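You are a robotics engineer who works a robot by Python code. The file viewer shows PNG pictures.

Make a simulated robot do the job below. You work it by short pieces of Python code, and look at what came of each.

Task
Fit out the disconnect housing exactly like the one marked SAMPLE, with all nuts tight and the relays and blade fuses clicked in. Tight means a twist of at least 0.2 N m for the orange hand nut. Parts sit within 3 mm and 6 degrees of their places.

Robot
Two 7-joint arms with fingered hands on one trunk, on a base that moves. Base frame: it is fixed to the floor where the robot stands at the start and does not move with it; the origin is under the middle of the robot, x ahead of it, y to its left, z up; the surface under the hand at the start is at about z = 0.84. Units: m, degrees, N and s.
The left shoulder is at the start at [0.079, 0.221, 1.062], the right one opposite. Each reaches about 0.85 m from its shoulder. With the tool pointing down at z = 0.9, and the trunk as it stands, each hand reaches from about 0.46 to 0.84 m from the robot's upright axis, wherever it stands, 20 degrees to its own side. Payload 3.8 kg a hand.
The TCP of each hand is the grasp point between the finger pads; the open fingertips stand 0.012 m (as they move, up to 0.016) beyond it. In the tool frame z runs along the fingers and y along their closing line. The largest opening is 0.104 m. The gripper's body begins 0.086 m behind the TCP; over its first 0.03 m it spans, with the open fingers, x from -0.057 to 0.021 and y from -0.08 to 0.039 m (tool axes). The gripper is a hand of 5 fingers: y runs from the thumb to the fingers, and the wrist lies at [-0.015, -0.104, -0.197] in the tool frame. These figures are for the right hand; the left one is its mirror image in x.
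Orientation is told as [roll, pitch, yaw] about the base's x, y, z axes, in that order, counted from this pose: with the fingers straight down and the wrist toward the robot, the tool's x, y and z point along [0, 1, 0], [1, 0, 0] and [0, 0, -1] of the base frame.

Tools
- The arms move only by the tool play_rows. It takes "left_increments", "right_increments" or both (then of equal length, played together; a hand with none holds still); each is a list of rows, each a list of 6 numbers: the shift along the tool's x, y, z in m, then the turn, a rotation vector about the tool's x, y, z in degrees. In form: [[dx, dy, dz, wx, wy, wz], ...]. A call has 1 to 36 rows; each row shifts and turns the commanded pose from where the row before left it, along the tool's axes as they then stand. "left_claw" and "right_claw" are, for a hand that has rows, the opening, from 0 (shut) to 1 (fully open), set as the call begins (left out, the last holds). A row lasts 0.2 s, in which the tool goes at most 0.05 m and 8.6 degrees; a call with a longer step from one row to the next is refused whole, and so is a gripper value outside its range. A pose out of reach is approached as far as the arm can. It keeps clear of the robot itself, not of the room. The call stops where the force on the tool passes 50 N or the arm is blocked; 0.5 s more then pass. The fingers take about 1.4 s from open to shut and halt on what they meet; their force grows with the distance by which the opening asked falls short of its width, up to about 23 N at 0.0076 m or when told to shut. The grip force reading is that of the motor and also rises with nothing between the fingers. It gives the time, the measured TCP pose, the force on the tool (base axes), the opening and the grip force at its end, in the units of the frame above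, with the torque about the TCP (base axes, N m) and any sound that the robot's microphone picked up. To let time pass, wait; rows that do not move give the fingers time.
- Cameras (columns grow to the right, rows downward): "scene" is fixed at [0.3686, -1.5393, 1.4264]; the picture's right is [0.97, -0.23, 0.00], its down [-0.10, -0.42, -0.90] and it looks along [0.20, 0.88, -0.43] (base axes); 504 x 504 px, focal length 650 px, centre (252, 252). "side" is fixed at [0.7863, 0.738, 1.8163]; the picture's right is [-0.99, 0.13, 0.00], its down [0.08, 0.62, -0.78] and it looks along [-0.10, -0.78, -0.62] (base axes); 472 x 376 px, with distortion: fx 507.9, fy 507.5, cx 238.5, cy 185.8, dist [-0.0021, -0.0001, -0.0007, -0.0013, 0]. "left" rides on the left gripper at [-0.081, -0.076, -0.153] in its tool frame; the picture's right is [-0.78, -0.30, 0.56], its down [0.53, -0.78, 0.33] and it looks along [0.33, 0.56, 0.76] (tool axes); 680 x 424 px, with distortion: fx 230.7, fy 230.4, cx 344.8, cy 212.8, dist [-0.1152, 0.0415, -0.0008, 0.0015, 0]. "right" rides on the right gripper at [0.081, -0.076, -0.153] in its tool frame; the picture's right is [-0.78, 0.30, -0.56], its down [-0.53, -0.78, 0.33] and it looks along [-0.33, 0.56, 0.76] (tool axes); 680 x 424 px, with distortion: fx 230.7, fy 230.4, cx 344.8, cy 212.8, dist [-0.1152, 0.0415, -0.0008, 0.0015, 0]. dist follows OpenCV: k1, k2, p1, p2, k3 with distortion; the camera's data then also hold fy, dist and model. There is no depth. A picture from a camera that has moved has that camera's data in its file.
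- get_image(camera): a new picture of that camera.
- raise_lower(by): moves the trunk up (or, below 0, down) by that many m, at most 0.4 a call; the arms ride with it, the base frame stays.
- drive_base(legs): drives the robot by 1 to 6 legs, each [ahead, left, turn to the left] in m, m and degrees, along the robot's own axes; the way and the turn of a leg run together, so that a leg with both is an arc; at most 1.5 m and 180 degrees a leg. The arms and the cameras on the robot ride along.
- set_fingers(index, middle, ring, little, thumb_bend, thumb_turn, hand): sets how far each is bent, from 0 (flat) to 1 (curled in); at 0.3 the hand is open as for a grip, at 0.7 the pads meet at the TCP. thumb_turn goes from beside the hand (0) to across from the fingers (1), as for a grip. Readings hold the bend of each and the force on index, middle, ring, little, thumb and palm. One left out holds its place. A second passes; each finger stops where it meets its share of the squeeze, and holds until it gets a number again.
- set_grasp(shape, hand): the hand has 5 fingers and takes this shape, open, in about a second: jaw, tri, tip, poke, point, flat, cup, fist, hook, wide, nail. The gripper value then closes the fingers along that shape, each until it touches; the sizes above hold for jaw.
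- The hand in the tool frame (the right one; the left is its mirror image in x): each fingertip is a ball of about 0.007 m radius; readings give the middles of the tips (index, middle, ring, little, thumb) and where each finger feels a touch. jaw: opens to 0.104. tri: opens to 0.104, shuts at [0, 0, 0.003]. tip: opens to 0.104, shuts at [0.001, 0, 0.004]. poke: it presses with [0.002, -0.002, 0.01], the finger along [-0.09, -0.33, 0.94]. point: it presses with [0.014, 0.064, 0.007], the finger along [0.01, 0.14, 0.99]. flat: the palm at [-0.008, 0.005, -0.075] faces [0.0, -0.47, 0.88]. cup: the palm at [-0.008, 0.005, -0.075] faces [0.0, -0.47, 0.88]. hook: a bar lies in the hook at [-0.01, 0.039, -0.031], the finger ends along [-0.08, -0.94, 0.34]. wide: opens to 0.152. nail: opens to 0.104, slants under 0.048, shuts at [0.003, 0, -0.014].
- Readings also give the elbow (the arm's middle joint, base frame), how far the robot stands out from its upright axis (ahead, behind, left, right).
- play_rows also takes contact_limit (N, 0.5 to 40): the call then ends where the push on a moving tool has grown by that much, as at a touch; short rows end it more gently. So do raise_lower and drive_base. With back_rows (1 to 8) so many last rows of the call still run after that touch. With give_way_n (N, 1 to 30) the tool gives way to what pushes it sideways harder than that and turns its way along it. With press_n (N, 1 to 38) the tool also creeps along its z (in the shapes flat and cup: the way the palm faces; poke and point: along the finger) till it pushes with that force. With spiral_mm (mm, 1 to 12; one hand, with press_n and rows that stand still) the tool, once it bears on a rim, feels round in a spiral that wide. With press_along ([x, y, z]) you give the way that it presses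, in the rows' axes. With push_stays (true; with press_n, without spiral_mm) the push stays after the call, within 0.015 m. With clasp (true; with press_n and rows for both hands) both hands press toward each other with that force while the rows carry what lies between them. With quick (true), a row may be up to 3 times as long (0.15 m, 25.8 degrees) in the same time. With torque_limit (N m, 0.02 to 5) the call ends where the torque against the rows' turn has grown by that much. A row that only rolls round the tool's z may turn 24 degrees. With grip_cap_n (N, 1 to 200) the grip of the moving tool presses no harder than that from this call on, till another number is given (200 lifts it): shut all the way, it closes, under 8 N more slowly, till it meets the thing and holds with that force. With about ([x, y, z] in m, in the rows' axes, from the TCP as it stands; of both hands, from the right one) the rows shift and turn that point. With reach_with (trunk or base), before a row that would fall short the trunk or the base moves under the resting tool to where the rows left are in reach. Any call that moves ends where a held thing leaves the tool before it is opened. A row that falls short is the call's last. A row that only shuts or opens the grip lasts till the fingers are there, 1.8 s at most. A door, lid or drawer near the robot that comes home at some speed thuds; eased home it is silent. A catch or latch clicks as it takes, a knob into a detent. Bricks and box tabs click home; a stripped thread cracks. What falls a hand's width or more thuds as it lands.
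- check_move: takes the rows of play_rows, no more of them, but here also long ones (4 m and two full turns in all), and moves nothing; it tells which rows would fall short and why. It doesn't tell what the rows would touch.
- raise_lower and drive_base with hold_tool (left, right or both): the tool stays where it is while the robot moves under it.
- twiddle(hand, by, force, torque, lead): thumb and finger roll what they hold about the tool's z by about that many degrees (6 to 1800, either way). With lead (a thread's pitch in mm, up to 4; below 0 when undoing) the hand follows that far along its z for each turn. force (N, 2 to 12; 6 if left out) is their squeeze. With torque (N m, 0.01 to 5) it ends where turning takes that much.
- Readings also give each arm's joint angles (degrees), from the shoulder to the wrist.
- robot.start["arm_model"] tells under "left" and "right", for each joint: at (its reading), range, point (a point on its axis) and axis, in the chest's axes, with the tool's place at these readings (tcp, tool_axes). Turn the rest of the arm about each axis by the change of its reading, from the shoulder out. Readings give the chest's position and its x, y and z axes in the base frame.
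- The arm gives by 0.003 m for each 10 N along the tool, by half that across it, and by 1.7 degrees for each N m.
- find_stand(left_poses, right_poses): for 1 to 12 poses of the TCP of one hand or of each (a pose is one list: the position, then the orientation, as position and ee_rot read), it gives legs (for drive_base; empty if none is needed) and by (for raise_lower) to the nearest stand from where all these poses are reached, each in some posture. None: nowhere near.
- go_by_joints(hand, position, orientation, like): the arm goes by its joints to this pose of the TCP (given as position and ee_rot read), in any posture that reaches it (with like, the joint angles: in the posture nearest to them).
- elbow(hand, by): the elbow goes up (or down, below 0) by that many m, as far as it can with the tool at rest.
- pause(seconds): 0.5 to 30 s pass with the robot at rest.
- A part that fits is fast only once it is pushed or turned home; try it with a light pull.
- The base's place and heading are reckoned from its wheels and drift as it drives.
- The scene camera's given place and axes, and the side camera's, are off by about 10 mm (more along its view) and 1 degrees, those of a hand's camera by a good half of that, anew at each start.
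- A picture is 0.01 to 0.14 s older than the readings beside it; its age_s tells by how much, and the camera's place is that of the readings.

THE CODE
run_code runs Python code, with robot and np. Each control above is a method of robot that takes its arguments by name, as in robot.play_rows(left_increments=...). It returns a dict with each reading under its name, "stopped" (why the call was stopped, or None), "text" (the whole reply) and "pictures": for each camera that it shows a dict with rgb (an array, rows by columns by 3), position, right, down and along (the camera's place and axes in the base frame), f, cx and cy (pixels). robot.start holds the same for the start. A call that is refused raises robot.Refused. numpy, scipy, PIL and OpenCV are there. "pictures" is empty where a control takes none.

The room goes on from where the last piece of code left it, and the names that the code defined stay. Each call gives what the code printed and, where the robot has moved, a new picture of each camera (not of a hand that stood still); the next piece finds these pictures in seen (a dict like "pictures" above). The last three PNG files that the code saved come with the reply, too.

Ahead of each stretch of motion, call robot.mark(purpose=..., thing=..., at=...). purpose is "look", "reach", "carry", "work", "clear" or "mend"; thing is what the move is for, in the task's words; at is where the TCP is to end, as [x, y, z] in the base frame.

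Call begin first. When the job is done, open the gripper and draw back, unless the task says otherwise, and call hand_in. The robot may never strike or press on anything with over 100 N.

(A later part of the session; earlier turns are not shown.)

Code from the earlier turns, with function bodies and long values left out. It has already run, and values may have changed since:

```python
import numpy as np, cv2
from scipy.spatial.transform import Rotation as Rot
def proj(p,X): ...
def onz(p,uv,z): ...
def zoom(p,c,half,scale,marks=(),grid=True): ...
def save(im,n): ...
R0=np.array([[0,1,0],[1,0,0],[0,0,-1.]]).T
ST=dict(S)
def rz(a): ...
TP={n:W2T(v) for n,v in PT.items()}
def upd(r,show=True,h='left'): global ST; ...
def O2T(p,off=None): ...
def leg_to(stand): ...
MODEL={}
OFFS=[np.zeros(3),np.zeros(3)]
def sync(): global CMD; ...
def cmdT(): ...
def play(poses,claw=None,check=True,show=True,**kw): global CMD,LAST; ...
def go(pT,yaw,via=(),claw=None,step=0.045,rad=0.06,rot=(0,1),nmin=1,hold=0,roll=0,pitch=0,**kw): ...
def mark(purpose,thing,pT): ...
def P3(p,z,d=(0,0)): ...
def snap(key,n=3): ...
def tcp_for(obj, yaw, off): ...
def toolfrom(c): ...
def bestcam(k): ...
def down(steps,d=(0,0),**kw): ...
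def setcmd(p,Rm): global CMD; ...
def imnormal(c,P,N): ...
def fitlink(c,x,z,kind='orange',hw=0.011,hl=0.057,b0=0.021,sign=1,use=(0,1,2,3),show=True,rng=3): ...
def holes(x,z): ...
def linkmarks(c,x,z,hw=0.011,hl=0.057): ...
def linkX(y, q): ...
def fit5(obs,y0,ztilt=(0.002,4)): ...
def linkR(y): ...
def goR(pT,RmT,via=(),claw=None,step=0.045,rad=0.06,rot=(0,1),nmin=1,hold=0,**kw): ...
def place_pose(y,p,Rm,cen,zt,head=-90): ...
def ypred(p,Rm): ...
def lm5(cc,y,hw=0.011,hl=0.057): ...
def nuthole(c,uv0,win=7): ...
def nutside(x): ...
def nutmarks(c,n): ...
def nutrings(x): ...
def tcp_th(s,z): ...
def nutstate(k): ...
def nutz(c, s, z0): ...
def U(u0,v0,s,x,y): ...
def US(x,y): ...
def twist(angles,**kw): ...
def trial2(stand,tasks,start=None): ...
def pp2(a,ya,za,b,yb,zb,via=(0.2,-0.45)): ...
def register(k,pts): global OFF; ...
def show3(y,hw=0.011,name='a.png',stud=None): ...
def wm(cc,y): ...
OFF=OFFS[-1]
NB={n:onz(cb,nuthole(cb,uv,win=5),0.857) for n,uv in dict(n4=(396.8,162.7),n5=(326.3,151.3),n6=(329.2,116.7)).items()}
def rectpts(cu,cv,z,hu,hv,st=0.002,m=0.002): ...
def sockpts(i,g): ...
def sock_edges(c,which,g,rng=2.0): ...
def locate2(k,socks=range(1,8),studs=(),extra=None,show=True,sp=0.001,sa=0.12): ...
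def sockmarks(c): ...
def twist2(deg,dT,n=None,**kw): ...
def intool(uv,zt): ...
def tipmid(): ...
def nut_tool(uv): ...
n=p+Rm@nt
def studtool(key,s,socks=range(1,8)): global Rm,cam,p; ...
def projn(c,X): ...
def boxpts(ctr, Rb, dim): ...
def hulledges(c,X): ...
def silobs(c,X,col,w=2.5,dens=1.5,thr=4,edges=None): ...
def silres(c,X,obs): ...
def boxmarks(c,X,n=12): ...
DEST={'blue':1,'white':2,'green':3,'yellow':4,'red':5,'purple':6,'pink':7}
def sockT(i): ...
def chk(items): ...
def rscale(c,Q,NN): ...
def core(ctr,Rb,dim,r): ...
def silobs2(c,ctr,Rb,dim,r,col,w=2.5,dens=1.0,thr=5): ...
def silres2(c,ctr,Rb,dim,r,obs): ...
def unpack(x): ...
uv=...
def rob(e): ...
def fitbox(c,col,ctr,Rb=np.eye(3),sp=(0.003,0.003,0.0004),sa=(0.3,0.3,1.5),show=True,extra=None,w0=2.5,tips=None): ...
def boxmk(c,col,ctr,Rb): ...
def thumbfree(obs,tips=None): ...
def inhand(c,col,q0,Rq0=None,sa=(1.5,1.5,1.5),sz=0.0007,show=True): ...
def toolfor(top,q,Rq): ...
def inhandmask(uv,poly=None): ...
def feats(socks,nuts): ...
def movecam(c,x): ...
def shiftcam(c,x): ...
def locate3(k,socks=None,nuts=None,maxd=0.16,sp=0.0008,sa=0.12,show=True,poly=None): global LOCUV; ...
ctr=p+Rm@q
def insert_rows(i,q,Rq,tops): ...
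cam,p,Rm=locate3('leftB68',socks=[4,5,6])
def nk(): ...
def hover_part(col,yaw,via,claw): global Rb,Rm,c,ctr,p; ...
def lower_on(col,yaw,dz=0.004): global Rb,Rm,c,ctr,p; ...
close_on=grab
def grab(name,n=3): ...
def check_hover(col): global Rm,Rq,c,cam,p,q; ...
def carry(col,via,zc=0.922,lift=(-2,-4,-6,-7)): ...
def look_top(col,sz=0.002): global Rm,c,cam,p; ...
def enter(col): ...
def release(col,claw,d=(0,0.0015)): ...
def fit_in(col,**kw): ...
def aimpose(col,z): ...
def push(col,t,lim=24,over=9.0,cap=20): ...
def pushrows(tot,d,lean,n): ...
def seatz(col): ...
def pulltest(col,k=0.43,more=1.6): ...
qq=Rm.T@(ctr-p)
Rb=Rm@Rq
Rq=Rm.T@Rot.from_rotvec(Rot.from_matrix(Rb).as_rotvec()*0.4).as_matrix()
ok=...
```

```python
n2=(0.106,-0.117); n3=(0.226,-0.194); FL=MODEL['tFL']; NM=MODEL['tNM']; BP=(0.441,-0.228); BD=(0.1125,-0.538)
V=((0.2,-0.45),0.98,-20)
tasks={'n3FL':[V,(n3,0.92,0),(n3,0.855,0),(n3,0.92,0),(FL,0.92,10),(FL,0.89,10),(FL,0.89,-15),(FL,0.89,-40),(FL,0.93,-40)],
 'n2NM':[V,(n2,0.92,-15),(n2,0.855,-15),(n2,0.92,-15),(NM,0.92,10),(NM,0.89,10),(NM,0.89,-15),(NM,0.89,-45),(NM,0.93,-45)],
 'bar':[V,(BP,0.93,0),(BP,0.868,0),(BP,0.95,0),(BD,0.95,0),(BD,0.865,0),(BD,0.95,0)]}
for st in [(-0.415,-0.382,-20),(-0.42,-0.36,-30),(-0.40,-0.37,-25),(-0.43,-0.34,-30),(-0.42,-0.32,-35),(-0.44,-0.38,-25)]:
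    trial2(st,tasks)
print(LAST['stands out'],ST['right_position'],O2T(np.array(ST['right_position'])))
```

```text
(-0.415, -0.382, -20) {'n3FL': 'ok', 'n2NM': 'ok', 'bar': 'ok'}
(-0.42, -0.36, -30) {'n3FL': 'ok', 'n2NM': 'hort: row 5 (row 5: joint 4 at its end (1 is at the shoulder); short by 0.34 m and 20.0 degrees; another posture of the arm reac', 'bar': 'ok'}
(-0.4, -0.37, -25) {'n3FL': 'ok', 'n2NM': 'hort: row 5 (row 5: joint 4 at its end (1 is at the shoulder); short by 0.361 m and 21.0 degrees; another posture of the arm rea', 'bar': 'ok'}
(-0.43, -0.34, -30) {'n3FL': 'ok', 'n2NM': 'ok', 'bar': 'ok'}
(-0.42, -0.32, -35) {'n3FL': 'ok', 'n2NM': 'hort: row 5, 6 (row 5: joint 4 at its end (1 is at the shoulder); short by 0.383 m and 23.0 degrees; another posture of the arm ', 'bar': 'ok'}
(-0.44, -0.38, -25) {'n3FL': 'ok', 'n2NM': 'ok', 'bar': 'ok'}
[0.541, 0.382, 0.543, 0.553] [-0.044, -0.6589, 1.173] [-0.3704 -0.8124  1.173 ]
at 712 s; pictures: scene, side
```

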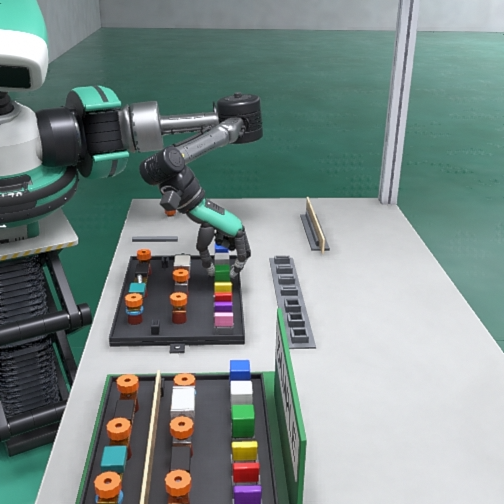

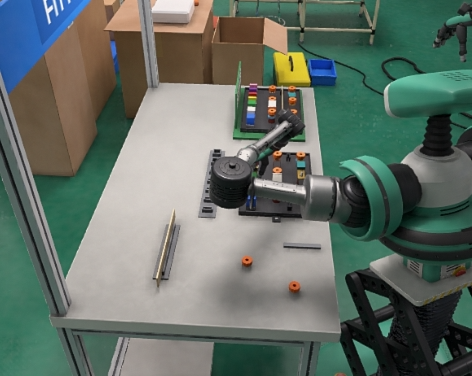

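```python
standC=(-0.43,-0.38,-22)
trial2(standC,tasks)
release('green',0.35,d=(0,0))
mark('reach','hand nut',P3(n3,0.8548))
r=go((0.245,-0.513,0.955),-15,step=0.03)
print(leg_to(standC))
r=upd(robot.drive_base(legs=[leg_to(standC)],contact_limit=15))
OFFS.append(OFF.copy()); OFF=OFFS[-1]; sync()
c=snap('leftC0')
names=['scL','scR','tFL','tNM','cNL','cFL','n2','n3','BtL','BtR']
mk=[proj(c,TP[n_]) for n_ in names]; print(dict(zip(names,np.round(mk,1))))
im=zoom(c,(340,212),340,2.8,marks=mk); save(im,'z.png')
```

```text
(-0.43, -0.38, -22) {'n3FL': 'ok', 'n2NM': 'ok', 'bar': 'ok'}
t 713.3 stop: None | T [ 0.2255 -0.5121  0.9099] rpy [ 0.8  0.  -0.4] F [ 0.6  0.5 -0.2] M [0.02 0.   0.02] w 0.0363 g 0.1 ff [0.0, 0.0, 0.0, 0.0, 0.0, 0.1]
    {"left joints allow a turn about the tool's z of": [270.0, -70.0]}
    meas-cmd mm [-0.3  1.1  1.4] deg [-0.09 -0.05 -0.06] elbow z 1.1028 q [120, 65, -100, 125, 66, -109, 116]
t 714.3 stop: None | T [ 0.2441 -0.5128  0.9549] rpy [ -0.3  -0.1 -14.8] F [-0.2  0.5 -0.2] M [-0.01 -0.01  0.03] w 0.0363 g 0.0 ff [0.1, 0.0, 0.0, 0.0, 0.0, 0.1]
    {"left joints allow a turn about the tool's z of": [250.0, -90.0]}
    meas-cmd mm [-0.9  0.2 -0.1] deg [-0.31  0.03  0.19] elbow z 1.1046 q [124, 72, -96, 126, 66, -103, 96]
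[-0.027376787019757275, -0.23908376635857512, 40.41168611371718]
t 720.5 stop: None | T [ 0.1364 -0.2838  0.9564] rpy [-0.3 -0.2 24.7] F [-0.1 -0.1  0.5] M [-0.01 -0.01  0.  ] w 0.0363 g 0.0 ff [0.0, 0.1, 0.0, 0.0, 0.0, 0.0]
{'scL': array([470.3, 249.6]), 'scR': array([308642.2,  -8884.6]), 'tFL': array([577.6, 229.2]), 'tNM': array([3052.2,  985.8]), 'cNL': array([500.6, 377. ]), 'cFL': array([467.4, 152.8]), 'n2': array([284.8, 288.5]), 'n3': array([332.2, 206.4]), 'BtL': array([297.4, 113. ]), 'BtR': array([426. ,  47.7])}
at 721 s; pictures: scene, right, left, side, z.png
```

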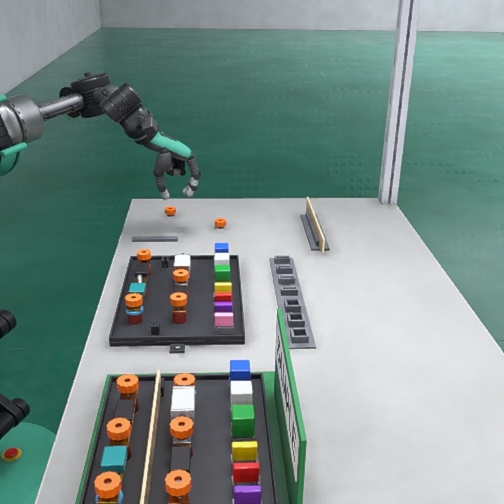

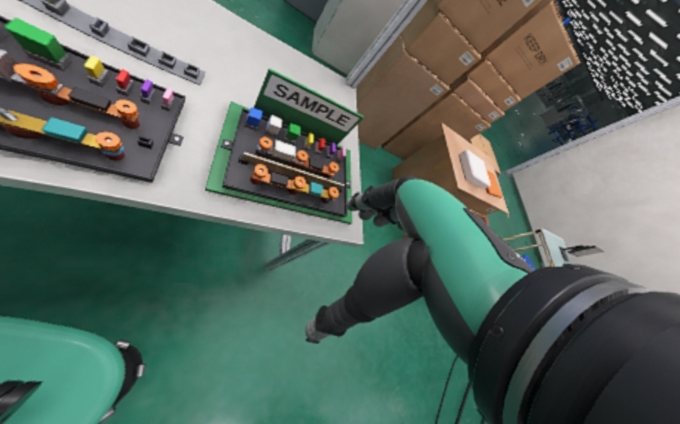

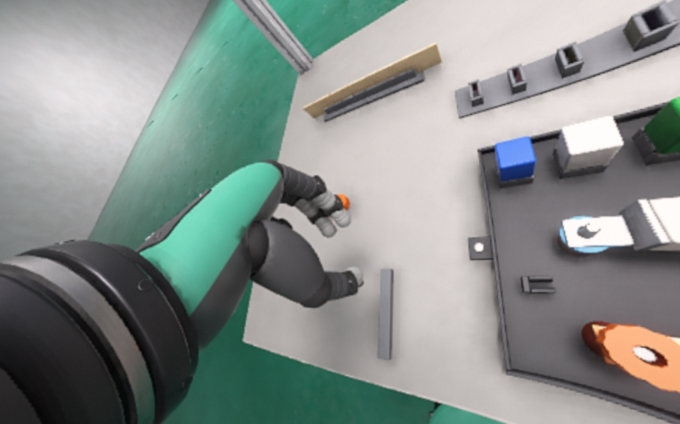

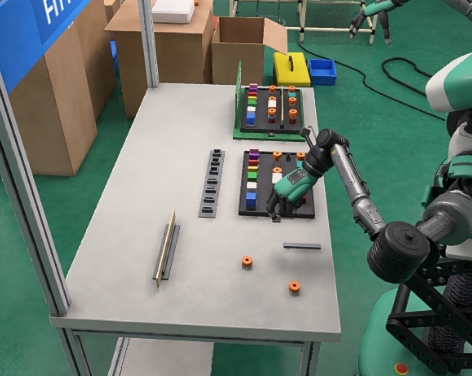

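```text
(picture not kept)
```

```python
print(OFF)
register('leftC0',{'scL':np.array([478.6,247.0]),'cFL':np.array([477.3,149.3]),'cNL':np.array([506.0,373.7]),'BtL':np.array([303.0,108.5]),'BtR':np.array([436.0,43.2])})
sync(); c=bestcam('leftC0')
fitbox(c,'blue',P3(sockT(1),0.894))
names=['scL','tFL','cNL','cFL','n2','n3','BtL','BtR']
mk=[proj(c,TP[n_]) for n_ in names]+[proj(c,P3(MODEL['tNL'],0.8953))]
save(zoom(c,(560,260),130,6,marks=mk),'z.png'); print(cmdT())
```

```text
[-0.0024 -0.0128 -1.9117]
OFF [-0.0016 -0.0063 -0.5928] res [-0.9 -0.3 -0.9  0.3  0.9  0.4  0.7 -0.9 -0.1 -0.2]
fit blue n 128 d mm [-1.41 -1.07  0.29] deg [0.13 0.11 0.23] med 0.18 ctr [ 0.2238 -0.4141  0.8943]
(array([ 0.131 , -0.2768,  0.9564]), array([-0.3   , -0.2   , 26.0072]))
at 721 s; pictures: z.png
```

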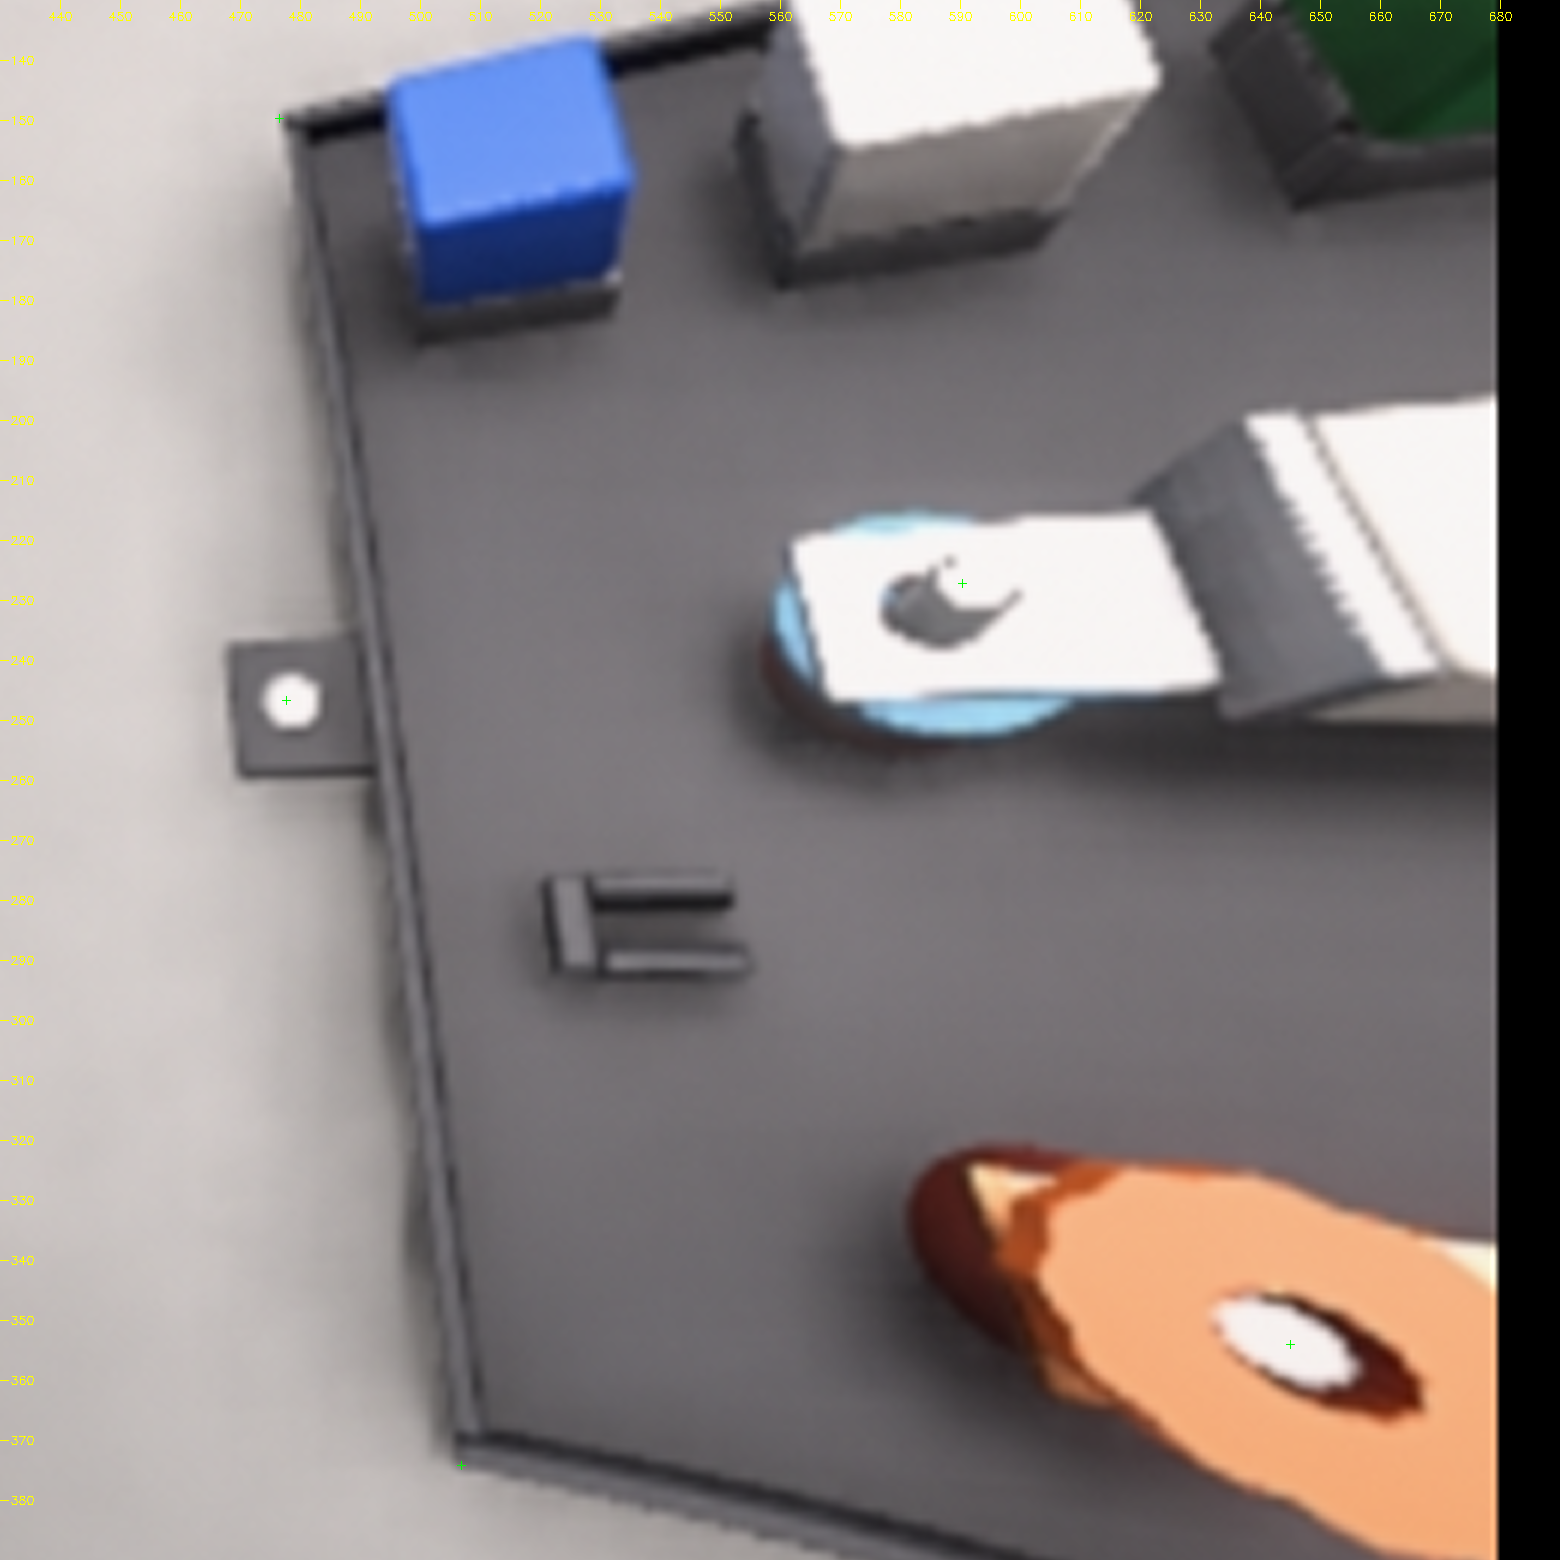

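```python
NB['n3']=np.array([0.2262,-0.1945,0.857]); NB['n2']=np.array([0.1055,-0.1167,0.857])
r=upd(robot.set_grasp(shape='tip',hand='left'))
def nut_hover(name,yaw,via):
    global c,p,Rm,n
    mark('reach','hand nut',P3(NB[name],0.8548))
    go(P3(NB[name],0.873),yaw,via=via,claw=0.4,step=0.035,rad=0.04,hold=1)
    c=snap(nk()); uv0=proj(c,NB[name]); uv=nuthole(c,uv0); uv=nuthole(c,uv); n=onz(c,uv,0.857); p,Rm=toolfrom(c)[:2]; print(uv0,uv,n,p)
    save(zoom(c,(345,250),50,9,marks=[uv]),'z.png')
nut_hover('n3',20,[P3(NB['n3']+[-0.015,-0.012,0],0.91)])
```

```text
t 721.5 stop: None | T [ 0.1311 -0.277   0.9563] rpy [-0.3 -0.2 26. ] F [ 0.1 -0.1  0.8] M [-0.    0.01  0.01] w 0.0995 g 0.0 ff [0.0, 0.0, 0.0, 0.0, 0.0, 0.1]
t 723.5 stop: None | T [ 0.2248 -0.1945  0.8717] rpy [ 0.1  0.1 19.8] F [-0.3 -0.7 -0.8] M [-0.03 -0.03  0.01] w 0.039 g 0.2 ff [0.1, 0.0, 0.1, 0.0, 0.0, 0.0]
    {"left joints allow a turn about the tool's z of": [210.0, -130.0]}
    meas-cmd mm [-1.4  0.  -1.3] deg [ 0.08  0.12 -0.19] elbow z 1.0713 q [113, 81, -100, 112, 55, -79, 76]
[349.1202 250.0107] [350.7848 250.5541] [ 0.2255 -0.1962  0.857 ] [ 0.2254 -0.1945  0.8703]
at 724 s; pictures: scene, left, side, z.png
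```

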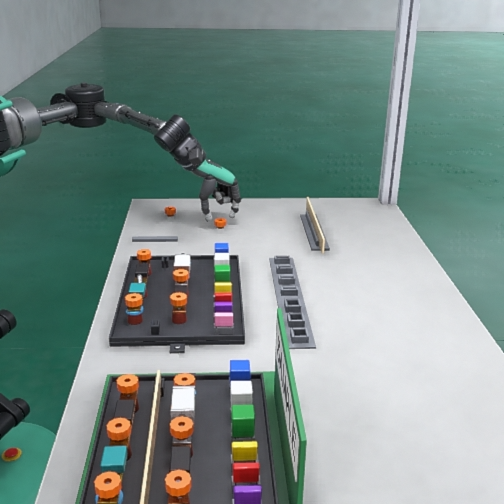

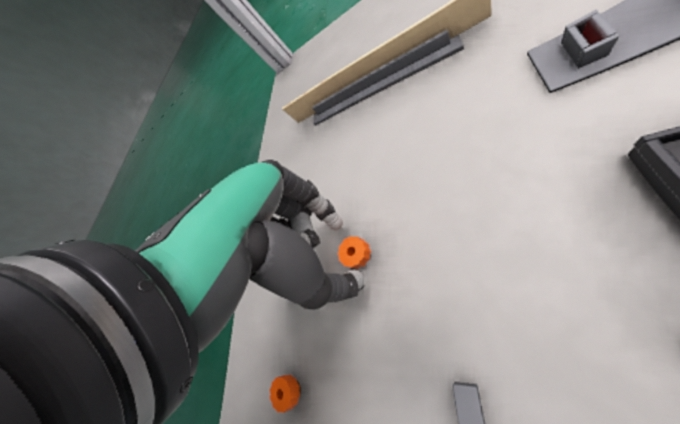

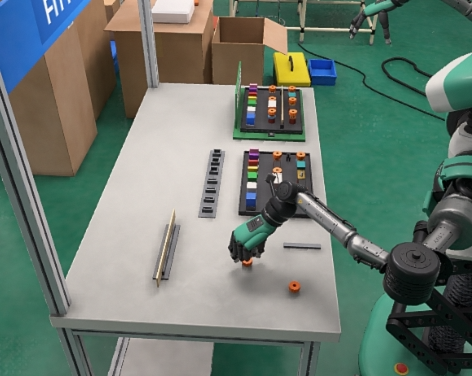

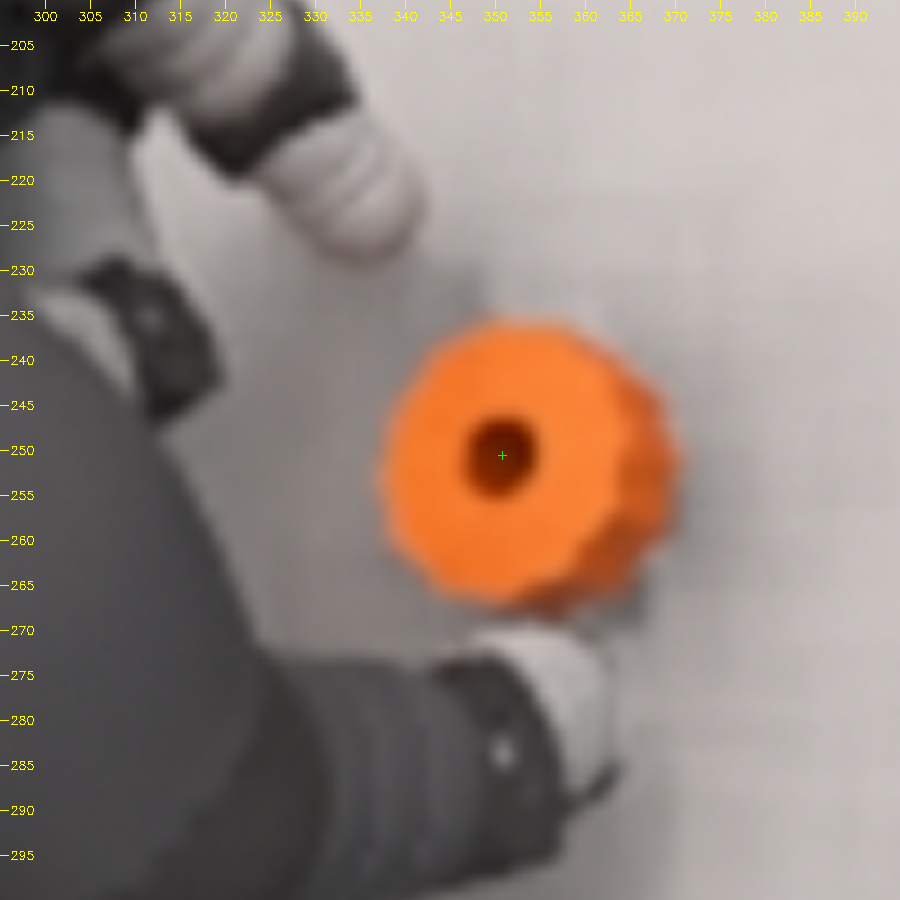

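```python
uv2=nuthole(c,proj(c,NB['n2']),6); print('n2',proj(c,NB['n2']),uv2,onz(c,uv2,0.857))
def nut_pick(yaw):
    global c,p,Rm,n,uv
    setcmd(p,Rm)
    go(P3(n,0.8548),yaw,via=[P3(n,0.865)],step=0.005,rad=0.002,hold=1)
    c=snap(nk()); uv=nuthole(c,proj(c,n)); p,Rm=toolfrom(c)[:2]
    zt=-(0.857-0.5*(p[2]+0.8548)); xy=intool(uv,zt)/1000; m=tipmid(); print('nut in tool',xy*1000,'top',zt,'tips',m*1000)
    d=(Rm@np.array([xy[0]-m[0],0.6*(xy[1]-m[1]),0]))[:2]
    down([0]*7,d=d,claw=0,grip_cap_n=5)
    uv=nutstate(nk()); print(nut_tool(uv)*1000,tipmid()*1000)
nut_pick(20)
```

```text
n2 [278.2873 393.2275] [279.5489 393.7339] [ 0.1054 -0.1184  0.857 ]
t 725.0 stop: None | T [ 0.2262 -0.1961  0.8559] rpy [ 0.1  0.  20.4] F [ 0.1 -0.2  1.1] M [ 0.01 -0.01  0.01] w 0.039 g 0.0 ff [0.0, 0.0, 0.0, 0.0, 0.1, 0.1]
    {"left joints allow a turn about the tool's z of": [210.0, -120.0]}
    meas-cmd mm [0.7 0.1 1.1] deg [0.1  0.02 0.41] elbow z 1.0725 q [111, 80, -100, 111, 54, -77, 78]
nut in tool [ 0.0411 -0.8434] top -0.002204075844428277 tips [-0.2   0.15  3.55]
t 727.4 stop: None | T [ 0.2263 -0.1963  0.8554] rpy [ 0.1  0.  20.4] F [-0.3  0.4 -0.7] M [0.01 0.   0.01] w 0.0216 g 4.6 ff [4.9, 0.0, 0.0, 0.0, 4.9, 0.0]
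    {'left_mean force': [0.08, 0.13, 0.02], 'left_touch': [[0.0001, 0.0129, 0.0038], None, None, None, [-0.0013, -0.0132, 0.0025]], 'right_mean force': [-0.14, -0.2, 0.03], "left joints allow a turn about the tool's z of": [210.0, -120.0]}
    meas-cmd mm [ 1.5 -0.1  0.6] deg [0.1  0.02 0.41] elbow z 1.0725 q [111, 80, -100, 111, 54, -77, 78]
   hole [337.9 246.8] w 0.0216 ff [4.9, 0.0, 0.0, 0.0, 4.9, 0.0] touch [[0.0001, 0.0129, 0.0038], None, None, None, [-0.0013, -0.0132, 0.0025]]
[ 0.3184  0.2071 -3.0544] [ 0.25 -0.3   3.9 ]
at 727 s; pictures: scene, left, side
```

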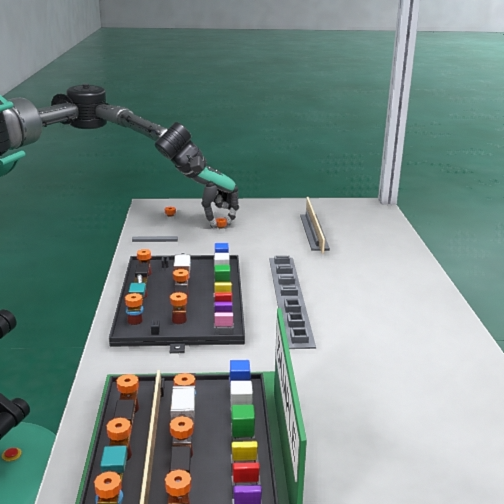

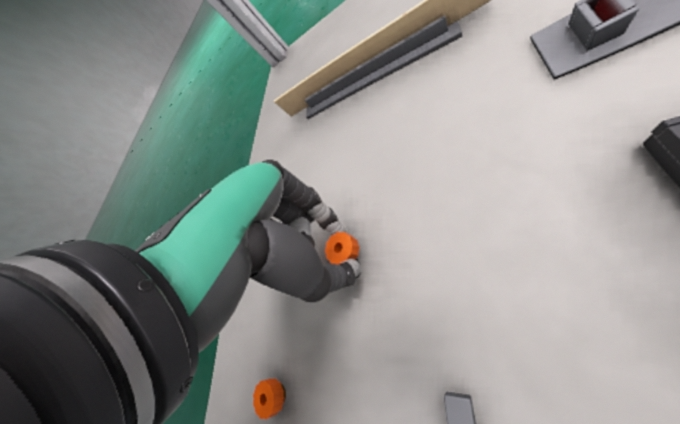

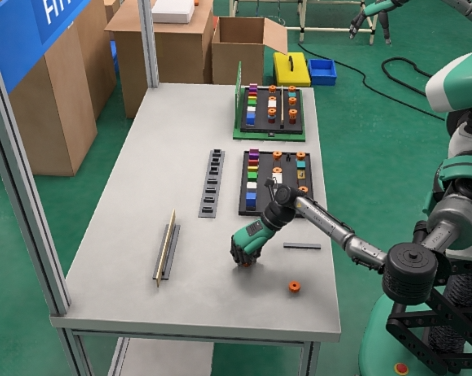

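```python
NB['n2']=np.array([0.1056,-0.1178,0.857])
mark('carry','hand nut',P3(MODEL['tFL'],0.897))
p0,_=cmdT()
r=go((0.218,-0.222,0.868),20,via=[P3(p0,0.860)],step=0.005,rad=0.004)
uv=nutstate(nk()); nt=nut_tool(uv); print(nt*1000)
def nut_check(s):
    global c,cam,p,Rm,nt,uv
    k=nk(); uv=nutstate(k); nt=nut_tool(uv); cam,p,Rm=locate3(k,socks=[],maxd=0.21,poly=NUTPOLY)
    n=p+Rm@nt; e=n[:2]-MODEL['t'+s]; print('nut in tool',(nt*1000).round(2),'nut',n,'err mm',e*1000)
    save(zoom(cam,(390,260),90,8,marks=LOCUV+[proj(cam,P3(MODEL['t'+s],z_)) for z_ in(0.8908,0.879)]),'z.png'); return e,n
NUTPOLY=np.array([(0,235),(140,240),(235,155),(290,155),(335,190),(350,225),(364,245),(364,285),(345,297),(318,310),(250,305),(200,365),(170,424),(0,424)],np.float32)
if ST['left_finger forces'][0]>2 and np.abs(nt[:2]).max()<0.0025:
    tg=tcp_for(MODEL['tFL'],20,nt[:2])
    r=go(P3(tg,0.913),20,via=[(0.185,-0.335,0.914)],step=0.014,rad=0.04)
    e,n=nut_check('FL')
```

```text
t 729.5 stop: None | T [ 0.2205 -0.2229  0.8688] rpy [ 0.1  0.1 20.4] F [-0.4  0.1  1.1] M [ 0.02 -0.01 -0.05] w 0.022 g 5.1 ff [4.7, 0.0, 0.1, 0.0, 4.7, 0.0]
    {'left_touch': [[0.0015, 0.0132, 0.0043], None, None, None, [0.0001, -0.0133, 0.0029]], "left joints allow a turn about the tool's z of": [210.0, -120.0]}
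    meas-cmd mm [ 2.5 -0.9  0.8] deg [0.08 0.12 0.41] elbow z 1.0795 q [112, 77, -100, 112, 55, -81, 81]
   hole [337.36 247.18] w 0.022 ff [4.7, 0.0, 0.1, 0.0, 4.7, 0.0] touch [[0.0015, 0.0132, 0.0043], None, None, None, [0.0001, -0.0133, 0.0029]]
[ 0.9092  0.2509 -2.9913]
t 733.8 stop: None | T [ 0.1521 -0.4487  0.9148] rpy [ 0.1  0.  20.4] F [-0.   0.8  0.3] M [-0.01  0.02 -0.04] w 0.0225 g 5.4 ff [4.5, 0.0, 0.0, 0.0, 4.6, 0.0]
    {'left_touch': [[0.0015, 0.013, 0.0039], None, None, None, [-0.0016, -0.0132, 0.0034]], "left joints allow a turn about the tool's z of": [240.0, -100.0]}
    meas-cmd mm [2.  0.3 1.8] deg [0.1  0.02 0.41] elbow z 1.1185 q [117, 40, -98, 106, 65, -99, 105]
   hole [337.69 247.1 ] w 0.0225 ff [4.5, 0.0, 0.0, 0.0, 4.6, 0.0] touch [[0.0015, 0.013, 0.0039], None, None, None, [-0.0016, -0.0132, 0.0034]]
locate3 d mm [1.14 1.06 0.35] deg [-0.03 -0.03 -0.  ] bias [ 0.   -0.13] tool [ 0.153  -0.4479  0.9148] {'NL': 15, 'FR': 12, 'FM': 15} med 0.28
nut in tool [ 0.48  0.01 -3.19] nut [ 0.1528 -0.4475  0.918 ] err mm [2.8059 0.5203]
at 734 s; pictures: scene, left, side, z.png
```

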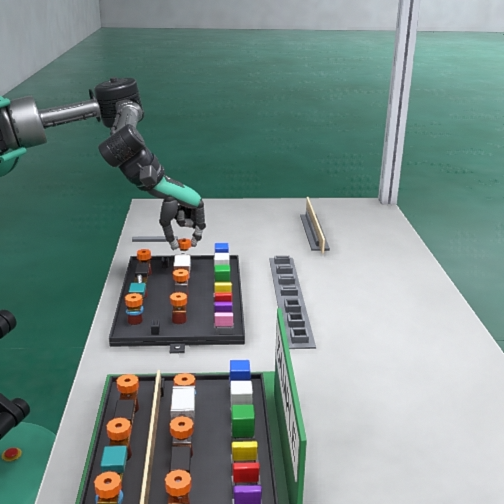

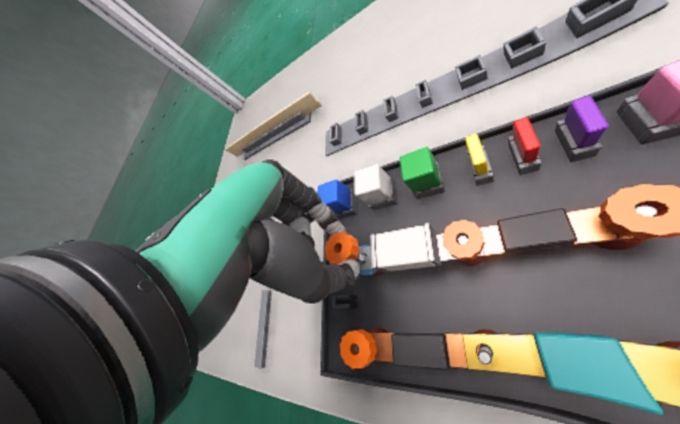

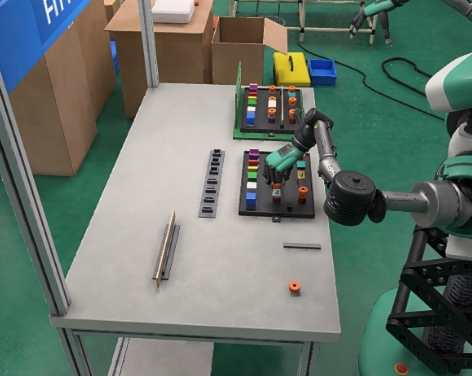

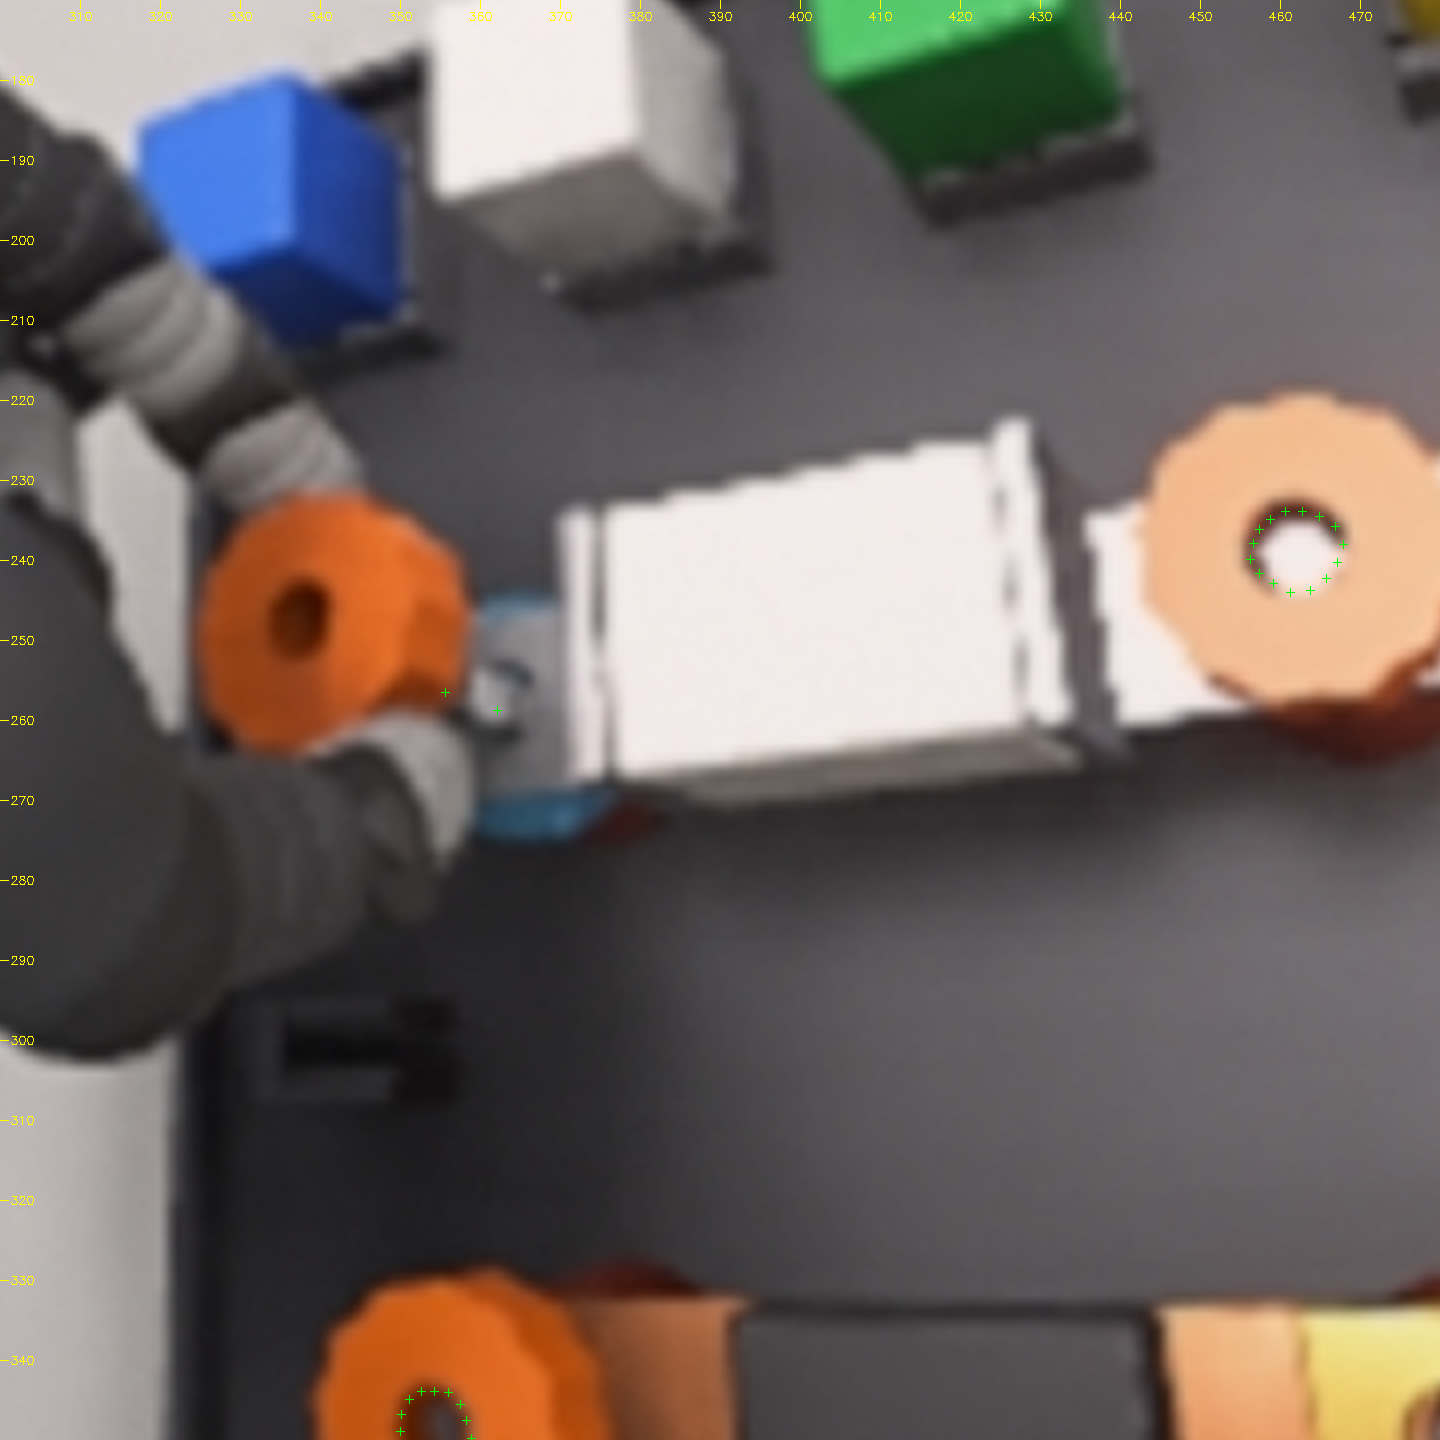

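```python
for col in('blue','green','yellow'): fitbox(cam,col,P3(sockT(DEST[col]),seatz(col)))
r=down([3,3,2,1],d=(-0.0025,-0.0005))
e,n=nut_check('FL')
for col in('blue','green','yellow'): fitbox(cam,col,P3(sockT(DEST[col]),seatz(col)))
```

```text
fit blue n 73 d mm [-0.38 -0.61 -0.01] deg [-0.01 -0.04  0.57] med 0.17 ctr [ 0.2248 -0.4136  0.8942]
fit green n 116 d mm [-0.6   0.15  0.03] deg [-0.35 -0.07  1.01] med 0.19 ctr [ 0.2246 -0.5129  0.8942]
fit yellow n 80 d mm [1.12 0.71 0.19] deg [0.17 0.02 2.47] med 0.38 ctr [ 0.2263 -0.5623  0.886 ]
t 734.8 stop: None | T [ 0.1505 -0.4496  0.905 ] rpy [ 0.1  0.  20.4] F [0.1 0.2 0.1] M [ 0.    0.   -0.01] w 0.0225 g 5.3 ff [4.6, 0.0, 0.0, 0.0, 4.7, 0.0]
    {'left_touch': [[0.0005, 0.0124, 0.0032], None, None, None, [-0.0001, -0.0128, 0.0036]], "left joints allow a turn about the tool's z of": [240.0, -100.0]}
    meas-cmd mm [ 3.  -0.1  1. ] deg [0.1  0.02 0.41] elbow z 1.1141 q [116, 40, -98, 107, 64, -99, 106]
   hole [337.57 247.14] w 0.0225 ff [4.6, 0.0, 0.0, 0.0, 4.7, 0.0] touch [[0.0005, 0.0124, 0.0032], None, None, None, [-0.0001, -0.0128, 0.0036]]
locate3 d mm [0.77 1.14 0.45] deg [ 0.    0.   -0.02] bias [ 0.   -0.29] tool [ 0.1509 -0.4483  0.9054] {'NL': 15, 'FR': 13, 'FM': 11} med 0.2
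nut in tool [ 0.55 -0.   -3.25] nut [ 0.1507 -0.4478  0.9087] err mm [0.7239 0.238 ]
fit blue n 72 d mm [-0.99 -1.35  0.02] deg [-0.04 -0.02  0.39] med 0.11 ctr [ 0.2242 -0.4143  0.8942]
fit green n 126 d mm [-1.04 -0.13 -0.14] deg [-0.35 -0.13  0.28] med 0.18 ctr [ 0.2242 -0.5131  0.8941]
fit yellow n 83 d mm [0.42 0.64 0.16] deg [0.1  0.01 2.05] med 0.28 ctr [ 0.2256 -0.5624  0.886 ]
at 735 s; pictures: scene, left, side, z.png
```

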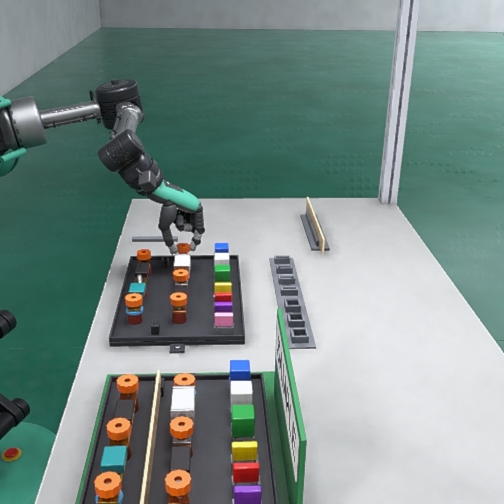

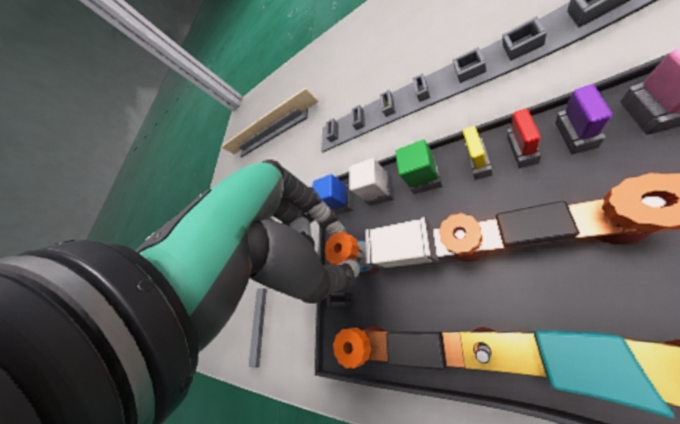

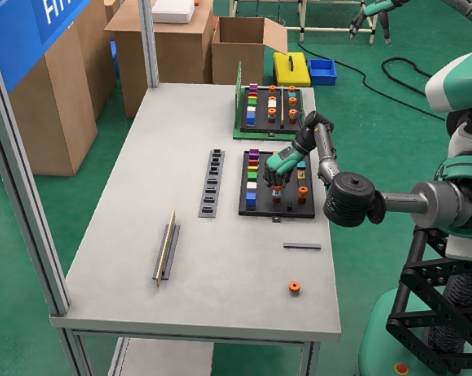

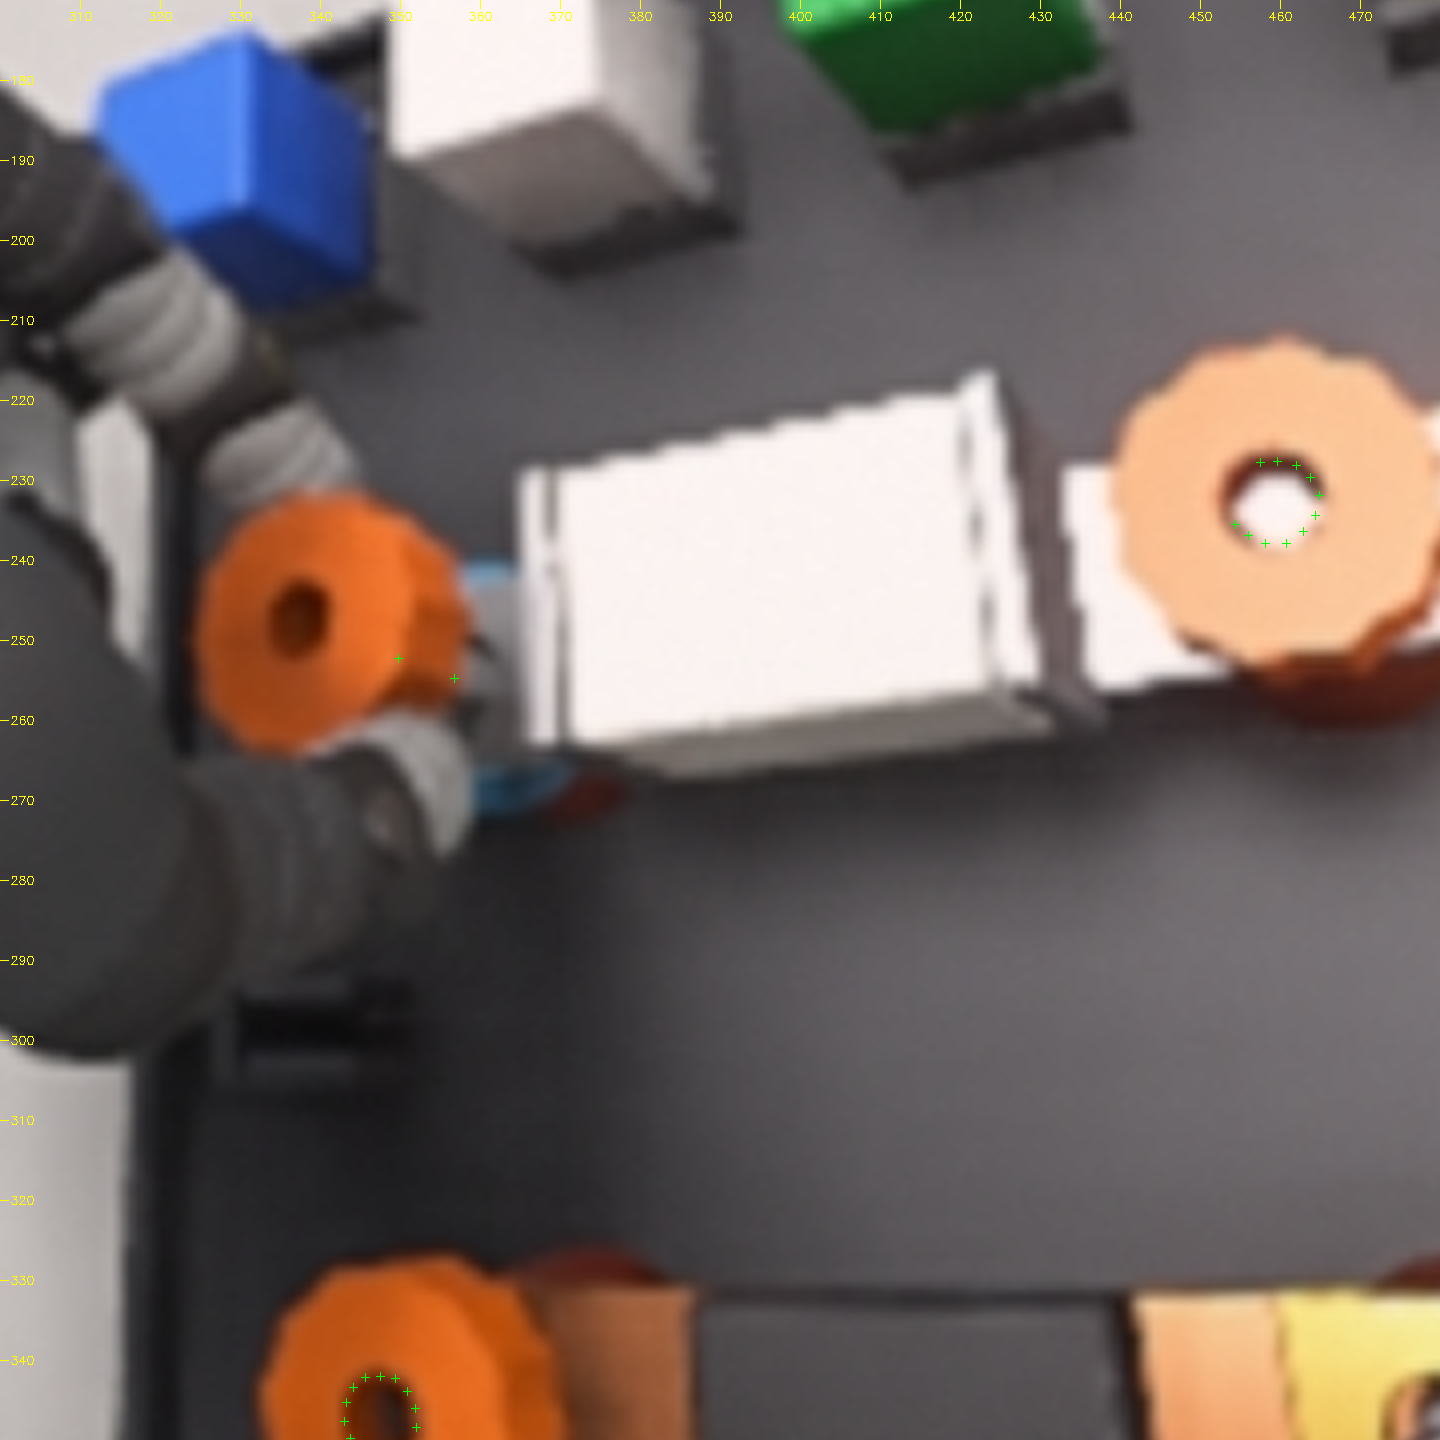

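```python
def nut_seat(s):
    global c,cam,p,Rm,uv
    k=nk(); uv=nutstate(k); cam,p,Rm=locate3(k,socks=[],maxd=0.21,poly=NUTPOLY); z=nutz(cam,s,0.898); print(z)
    q_=Rm.T@(P3(MODEL['t'+s],0.889)-p); print('stud in tool',(q_*1000).round(2),'tips',LAST['left_fingertips'][0],LAST['left_fingertips'][4])
    return z[0],q_
r=down([0.7,1,1,1,1,1,1,1,1,0.9,0.7],d=(-0.0006,-0.0002),contact_limit=3)
z,q_=nut_seat('FL')
```

```text
t 737.2 stop: None | T [ 0.1486 -0.4509  0.8955] rpy [ 0.1  0.  20.4] F [-0.3  0.6  0.5] M [ 0.01  0.01 -0.01] w 0.0225 g 5.0 ff [4.5, 0.0, 0.1, 0.0, 4.8, 0.0]
    {'left_touch': [[0.0009, 0.0126, 0.0039], None, None, None, [0.0007, -0.0129, 0.0032]], "left joints allow a turn about the tool's z of": [240.0, -90.0]}
    meas-cmd mm [ 1.7 -1.3  1.8] deg [0.1  0.02 0.41] elbow z 1.1118 q [115, 40, -98, 107, 63, -98, 107]
   hole [337.67 247.08] w 0.0225 ff [4.5, 0.0, 0.1, 0.0, 4.8, 0.0] touch [[0.0009, 0.0126, 0.0039], None, None, None, [0.0007, -0.0129, 0.0032]]
locate3 d mm [1.14 1.63 0.79] deg [-0.01  0.01 -0.02] bias [ 0.   -0.12] tool [ 0.1503 -0.4493  0.8962] {'NL': 15, 'FR': 9, 'FM': 8} med 0.17
(np.float64(0.8986059981058182), array([-0.2132,  0.5855]), array([337.6675, 247.0836]))
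stud in tool [1.35 0.22 7.21] tips [0.0002, 0.0182, 0.0044] [0.0001, -0.019, 0.0024]
at 737 s; pictures: scene, left, side
```

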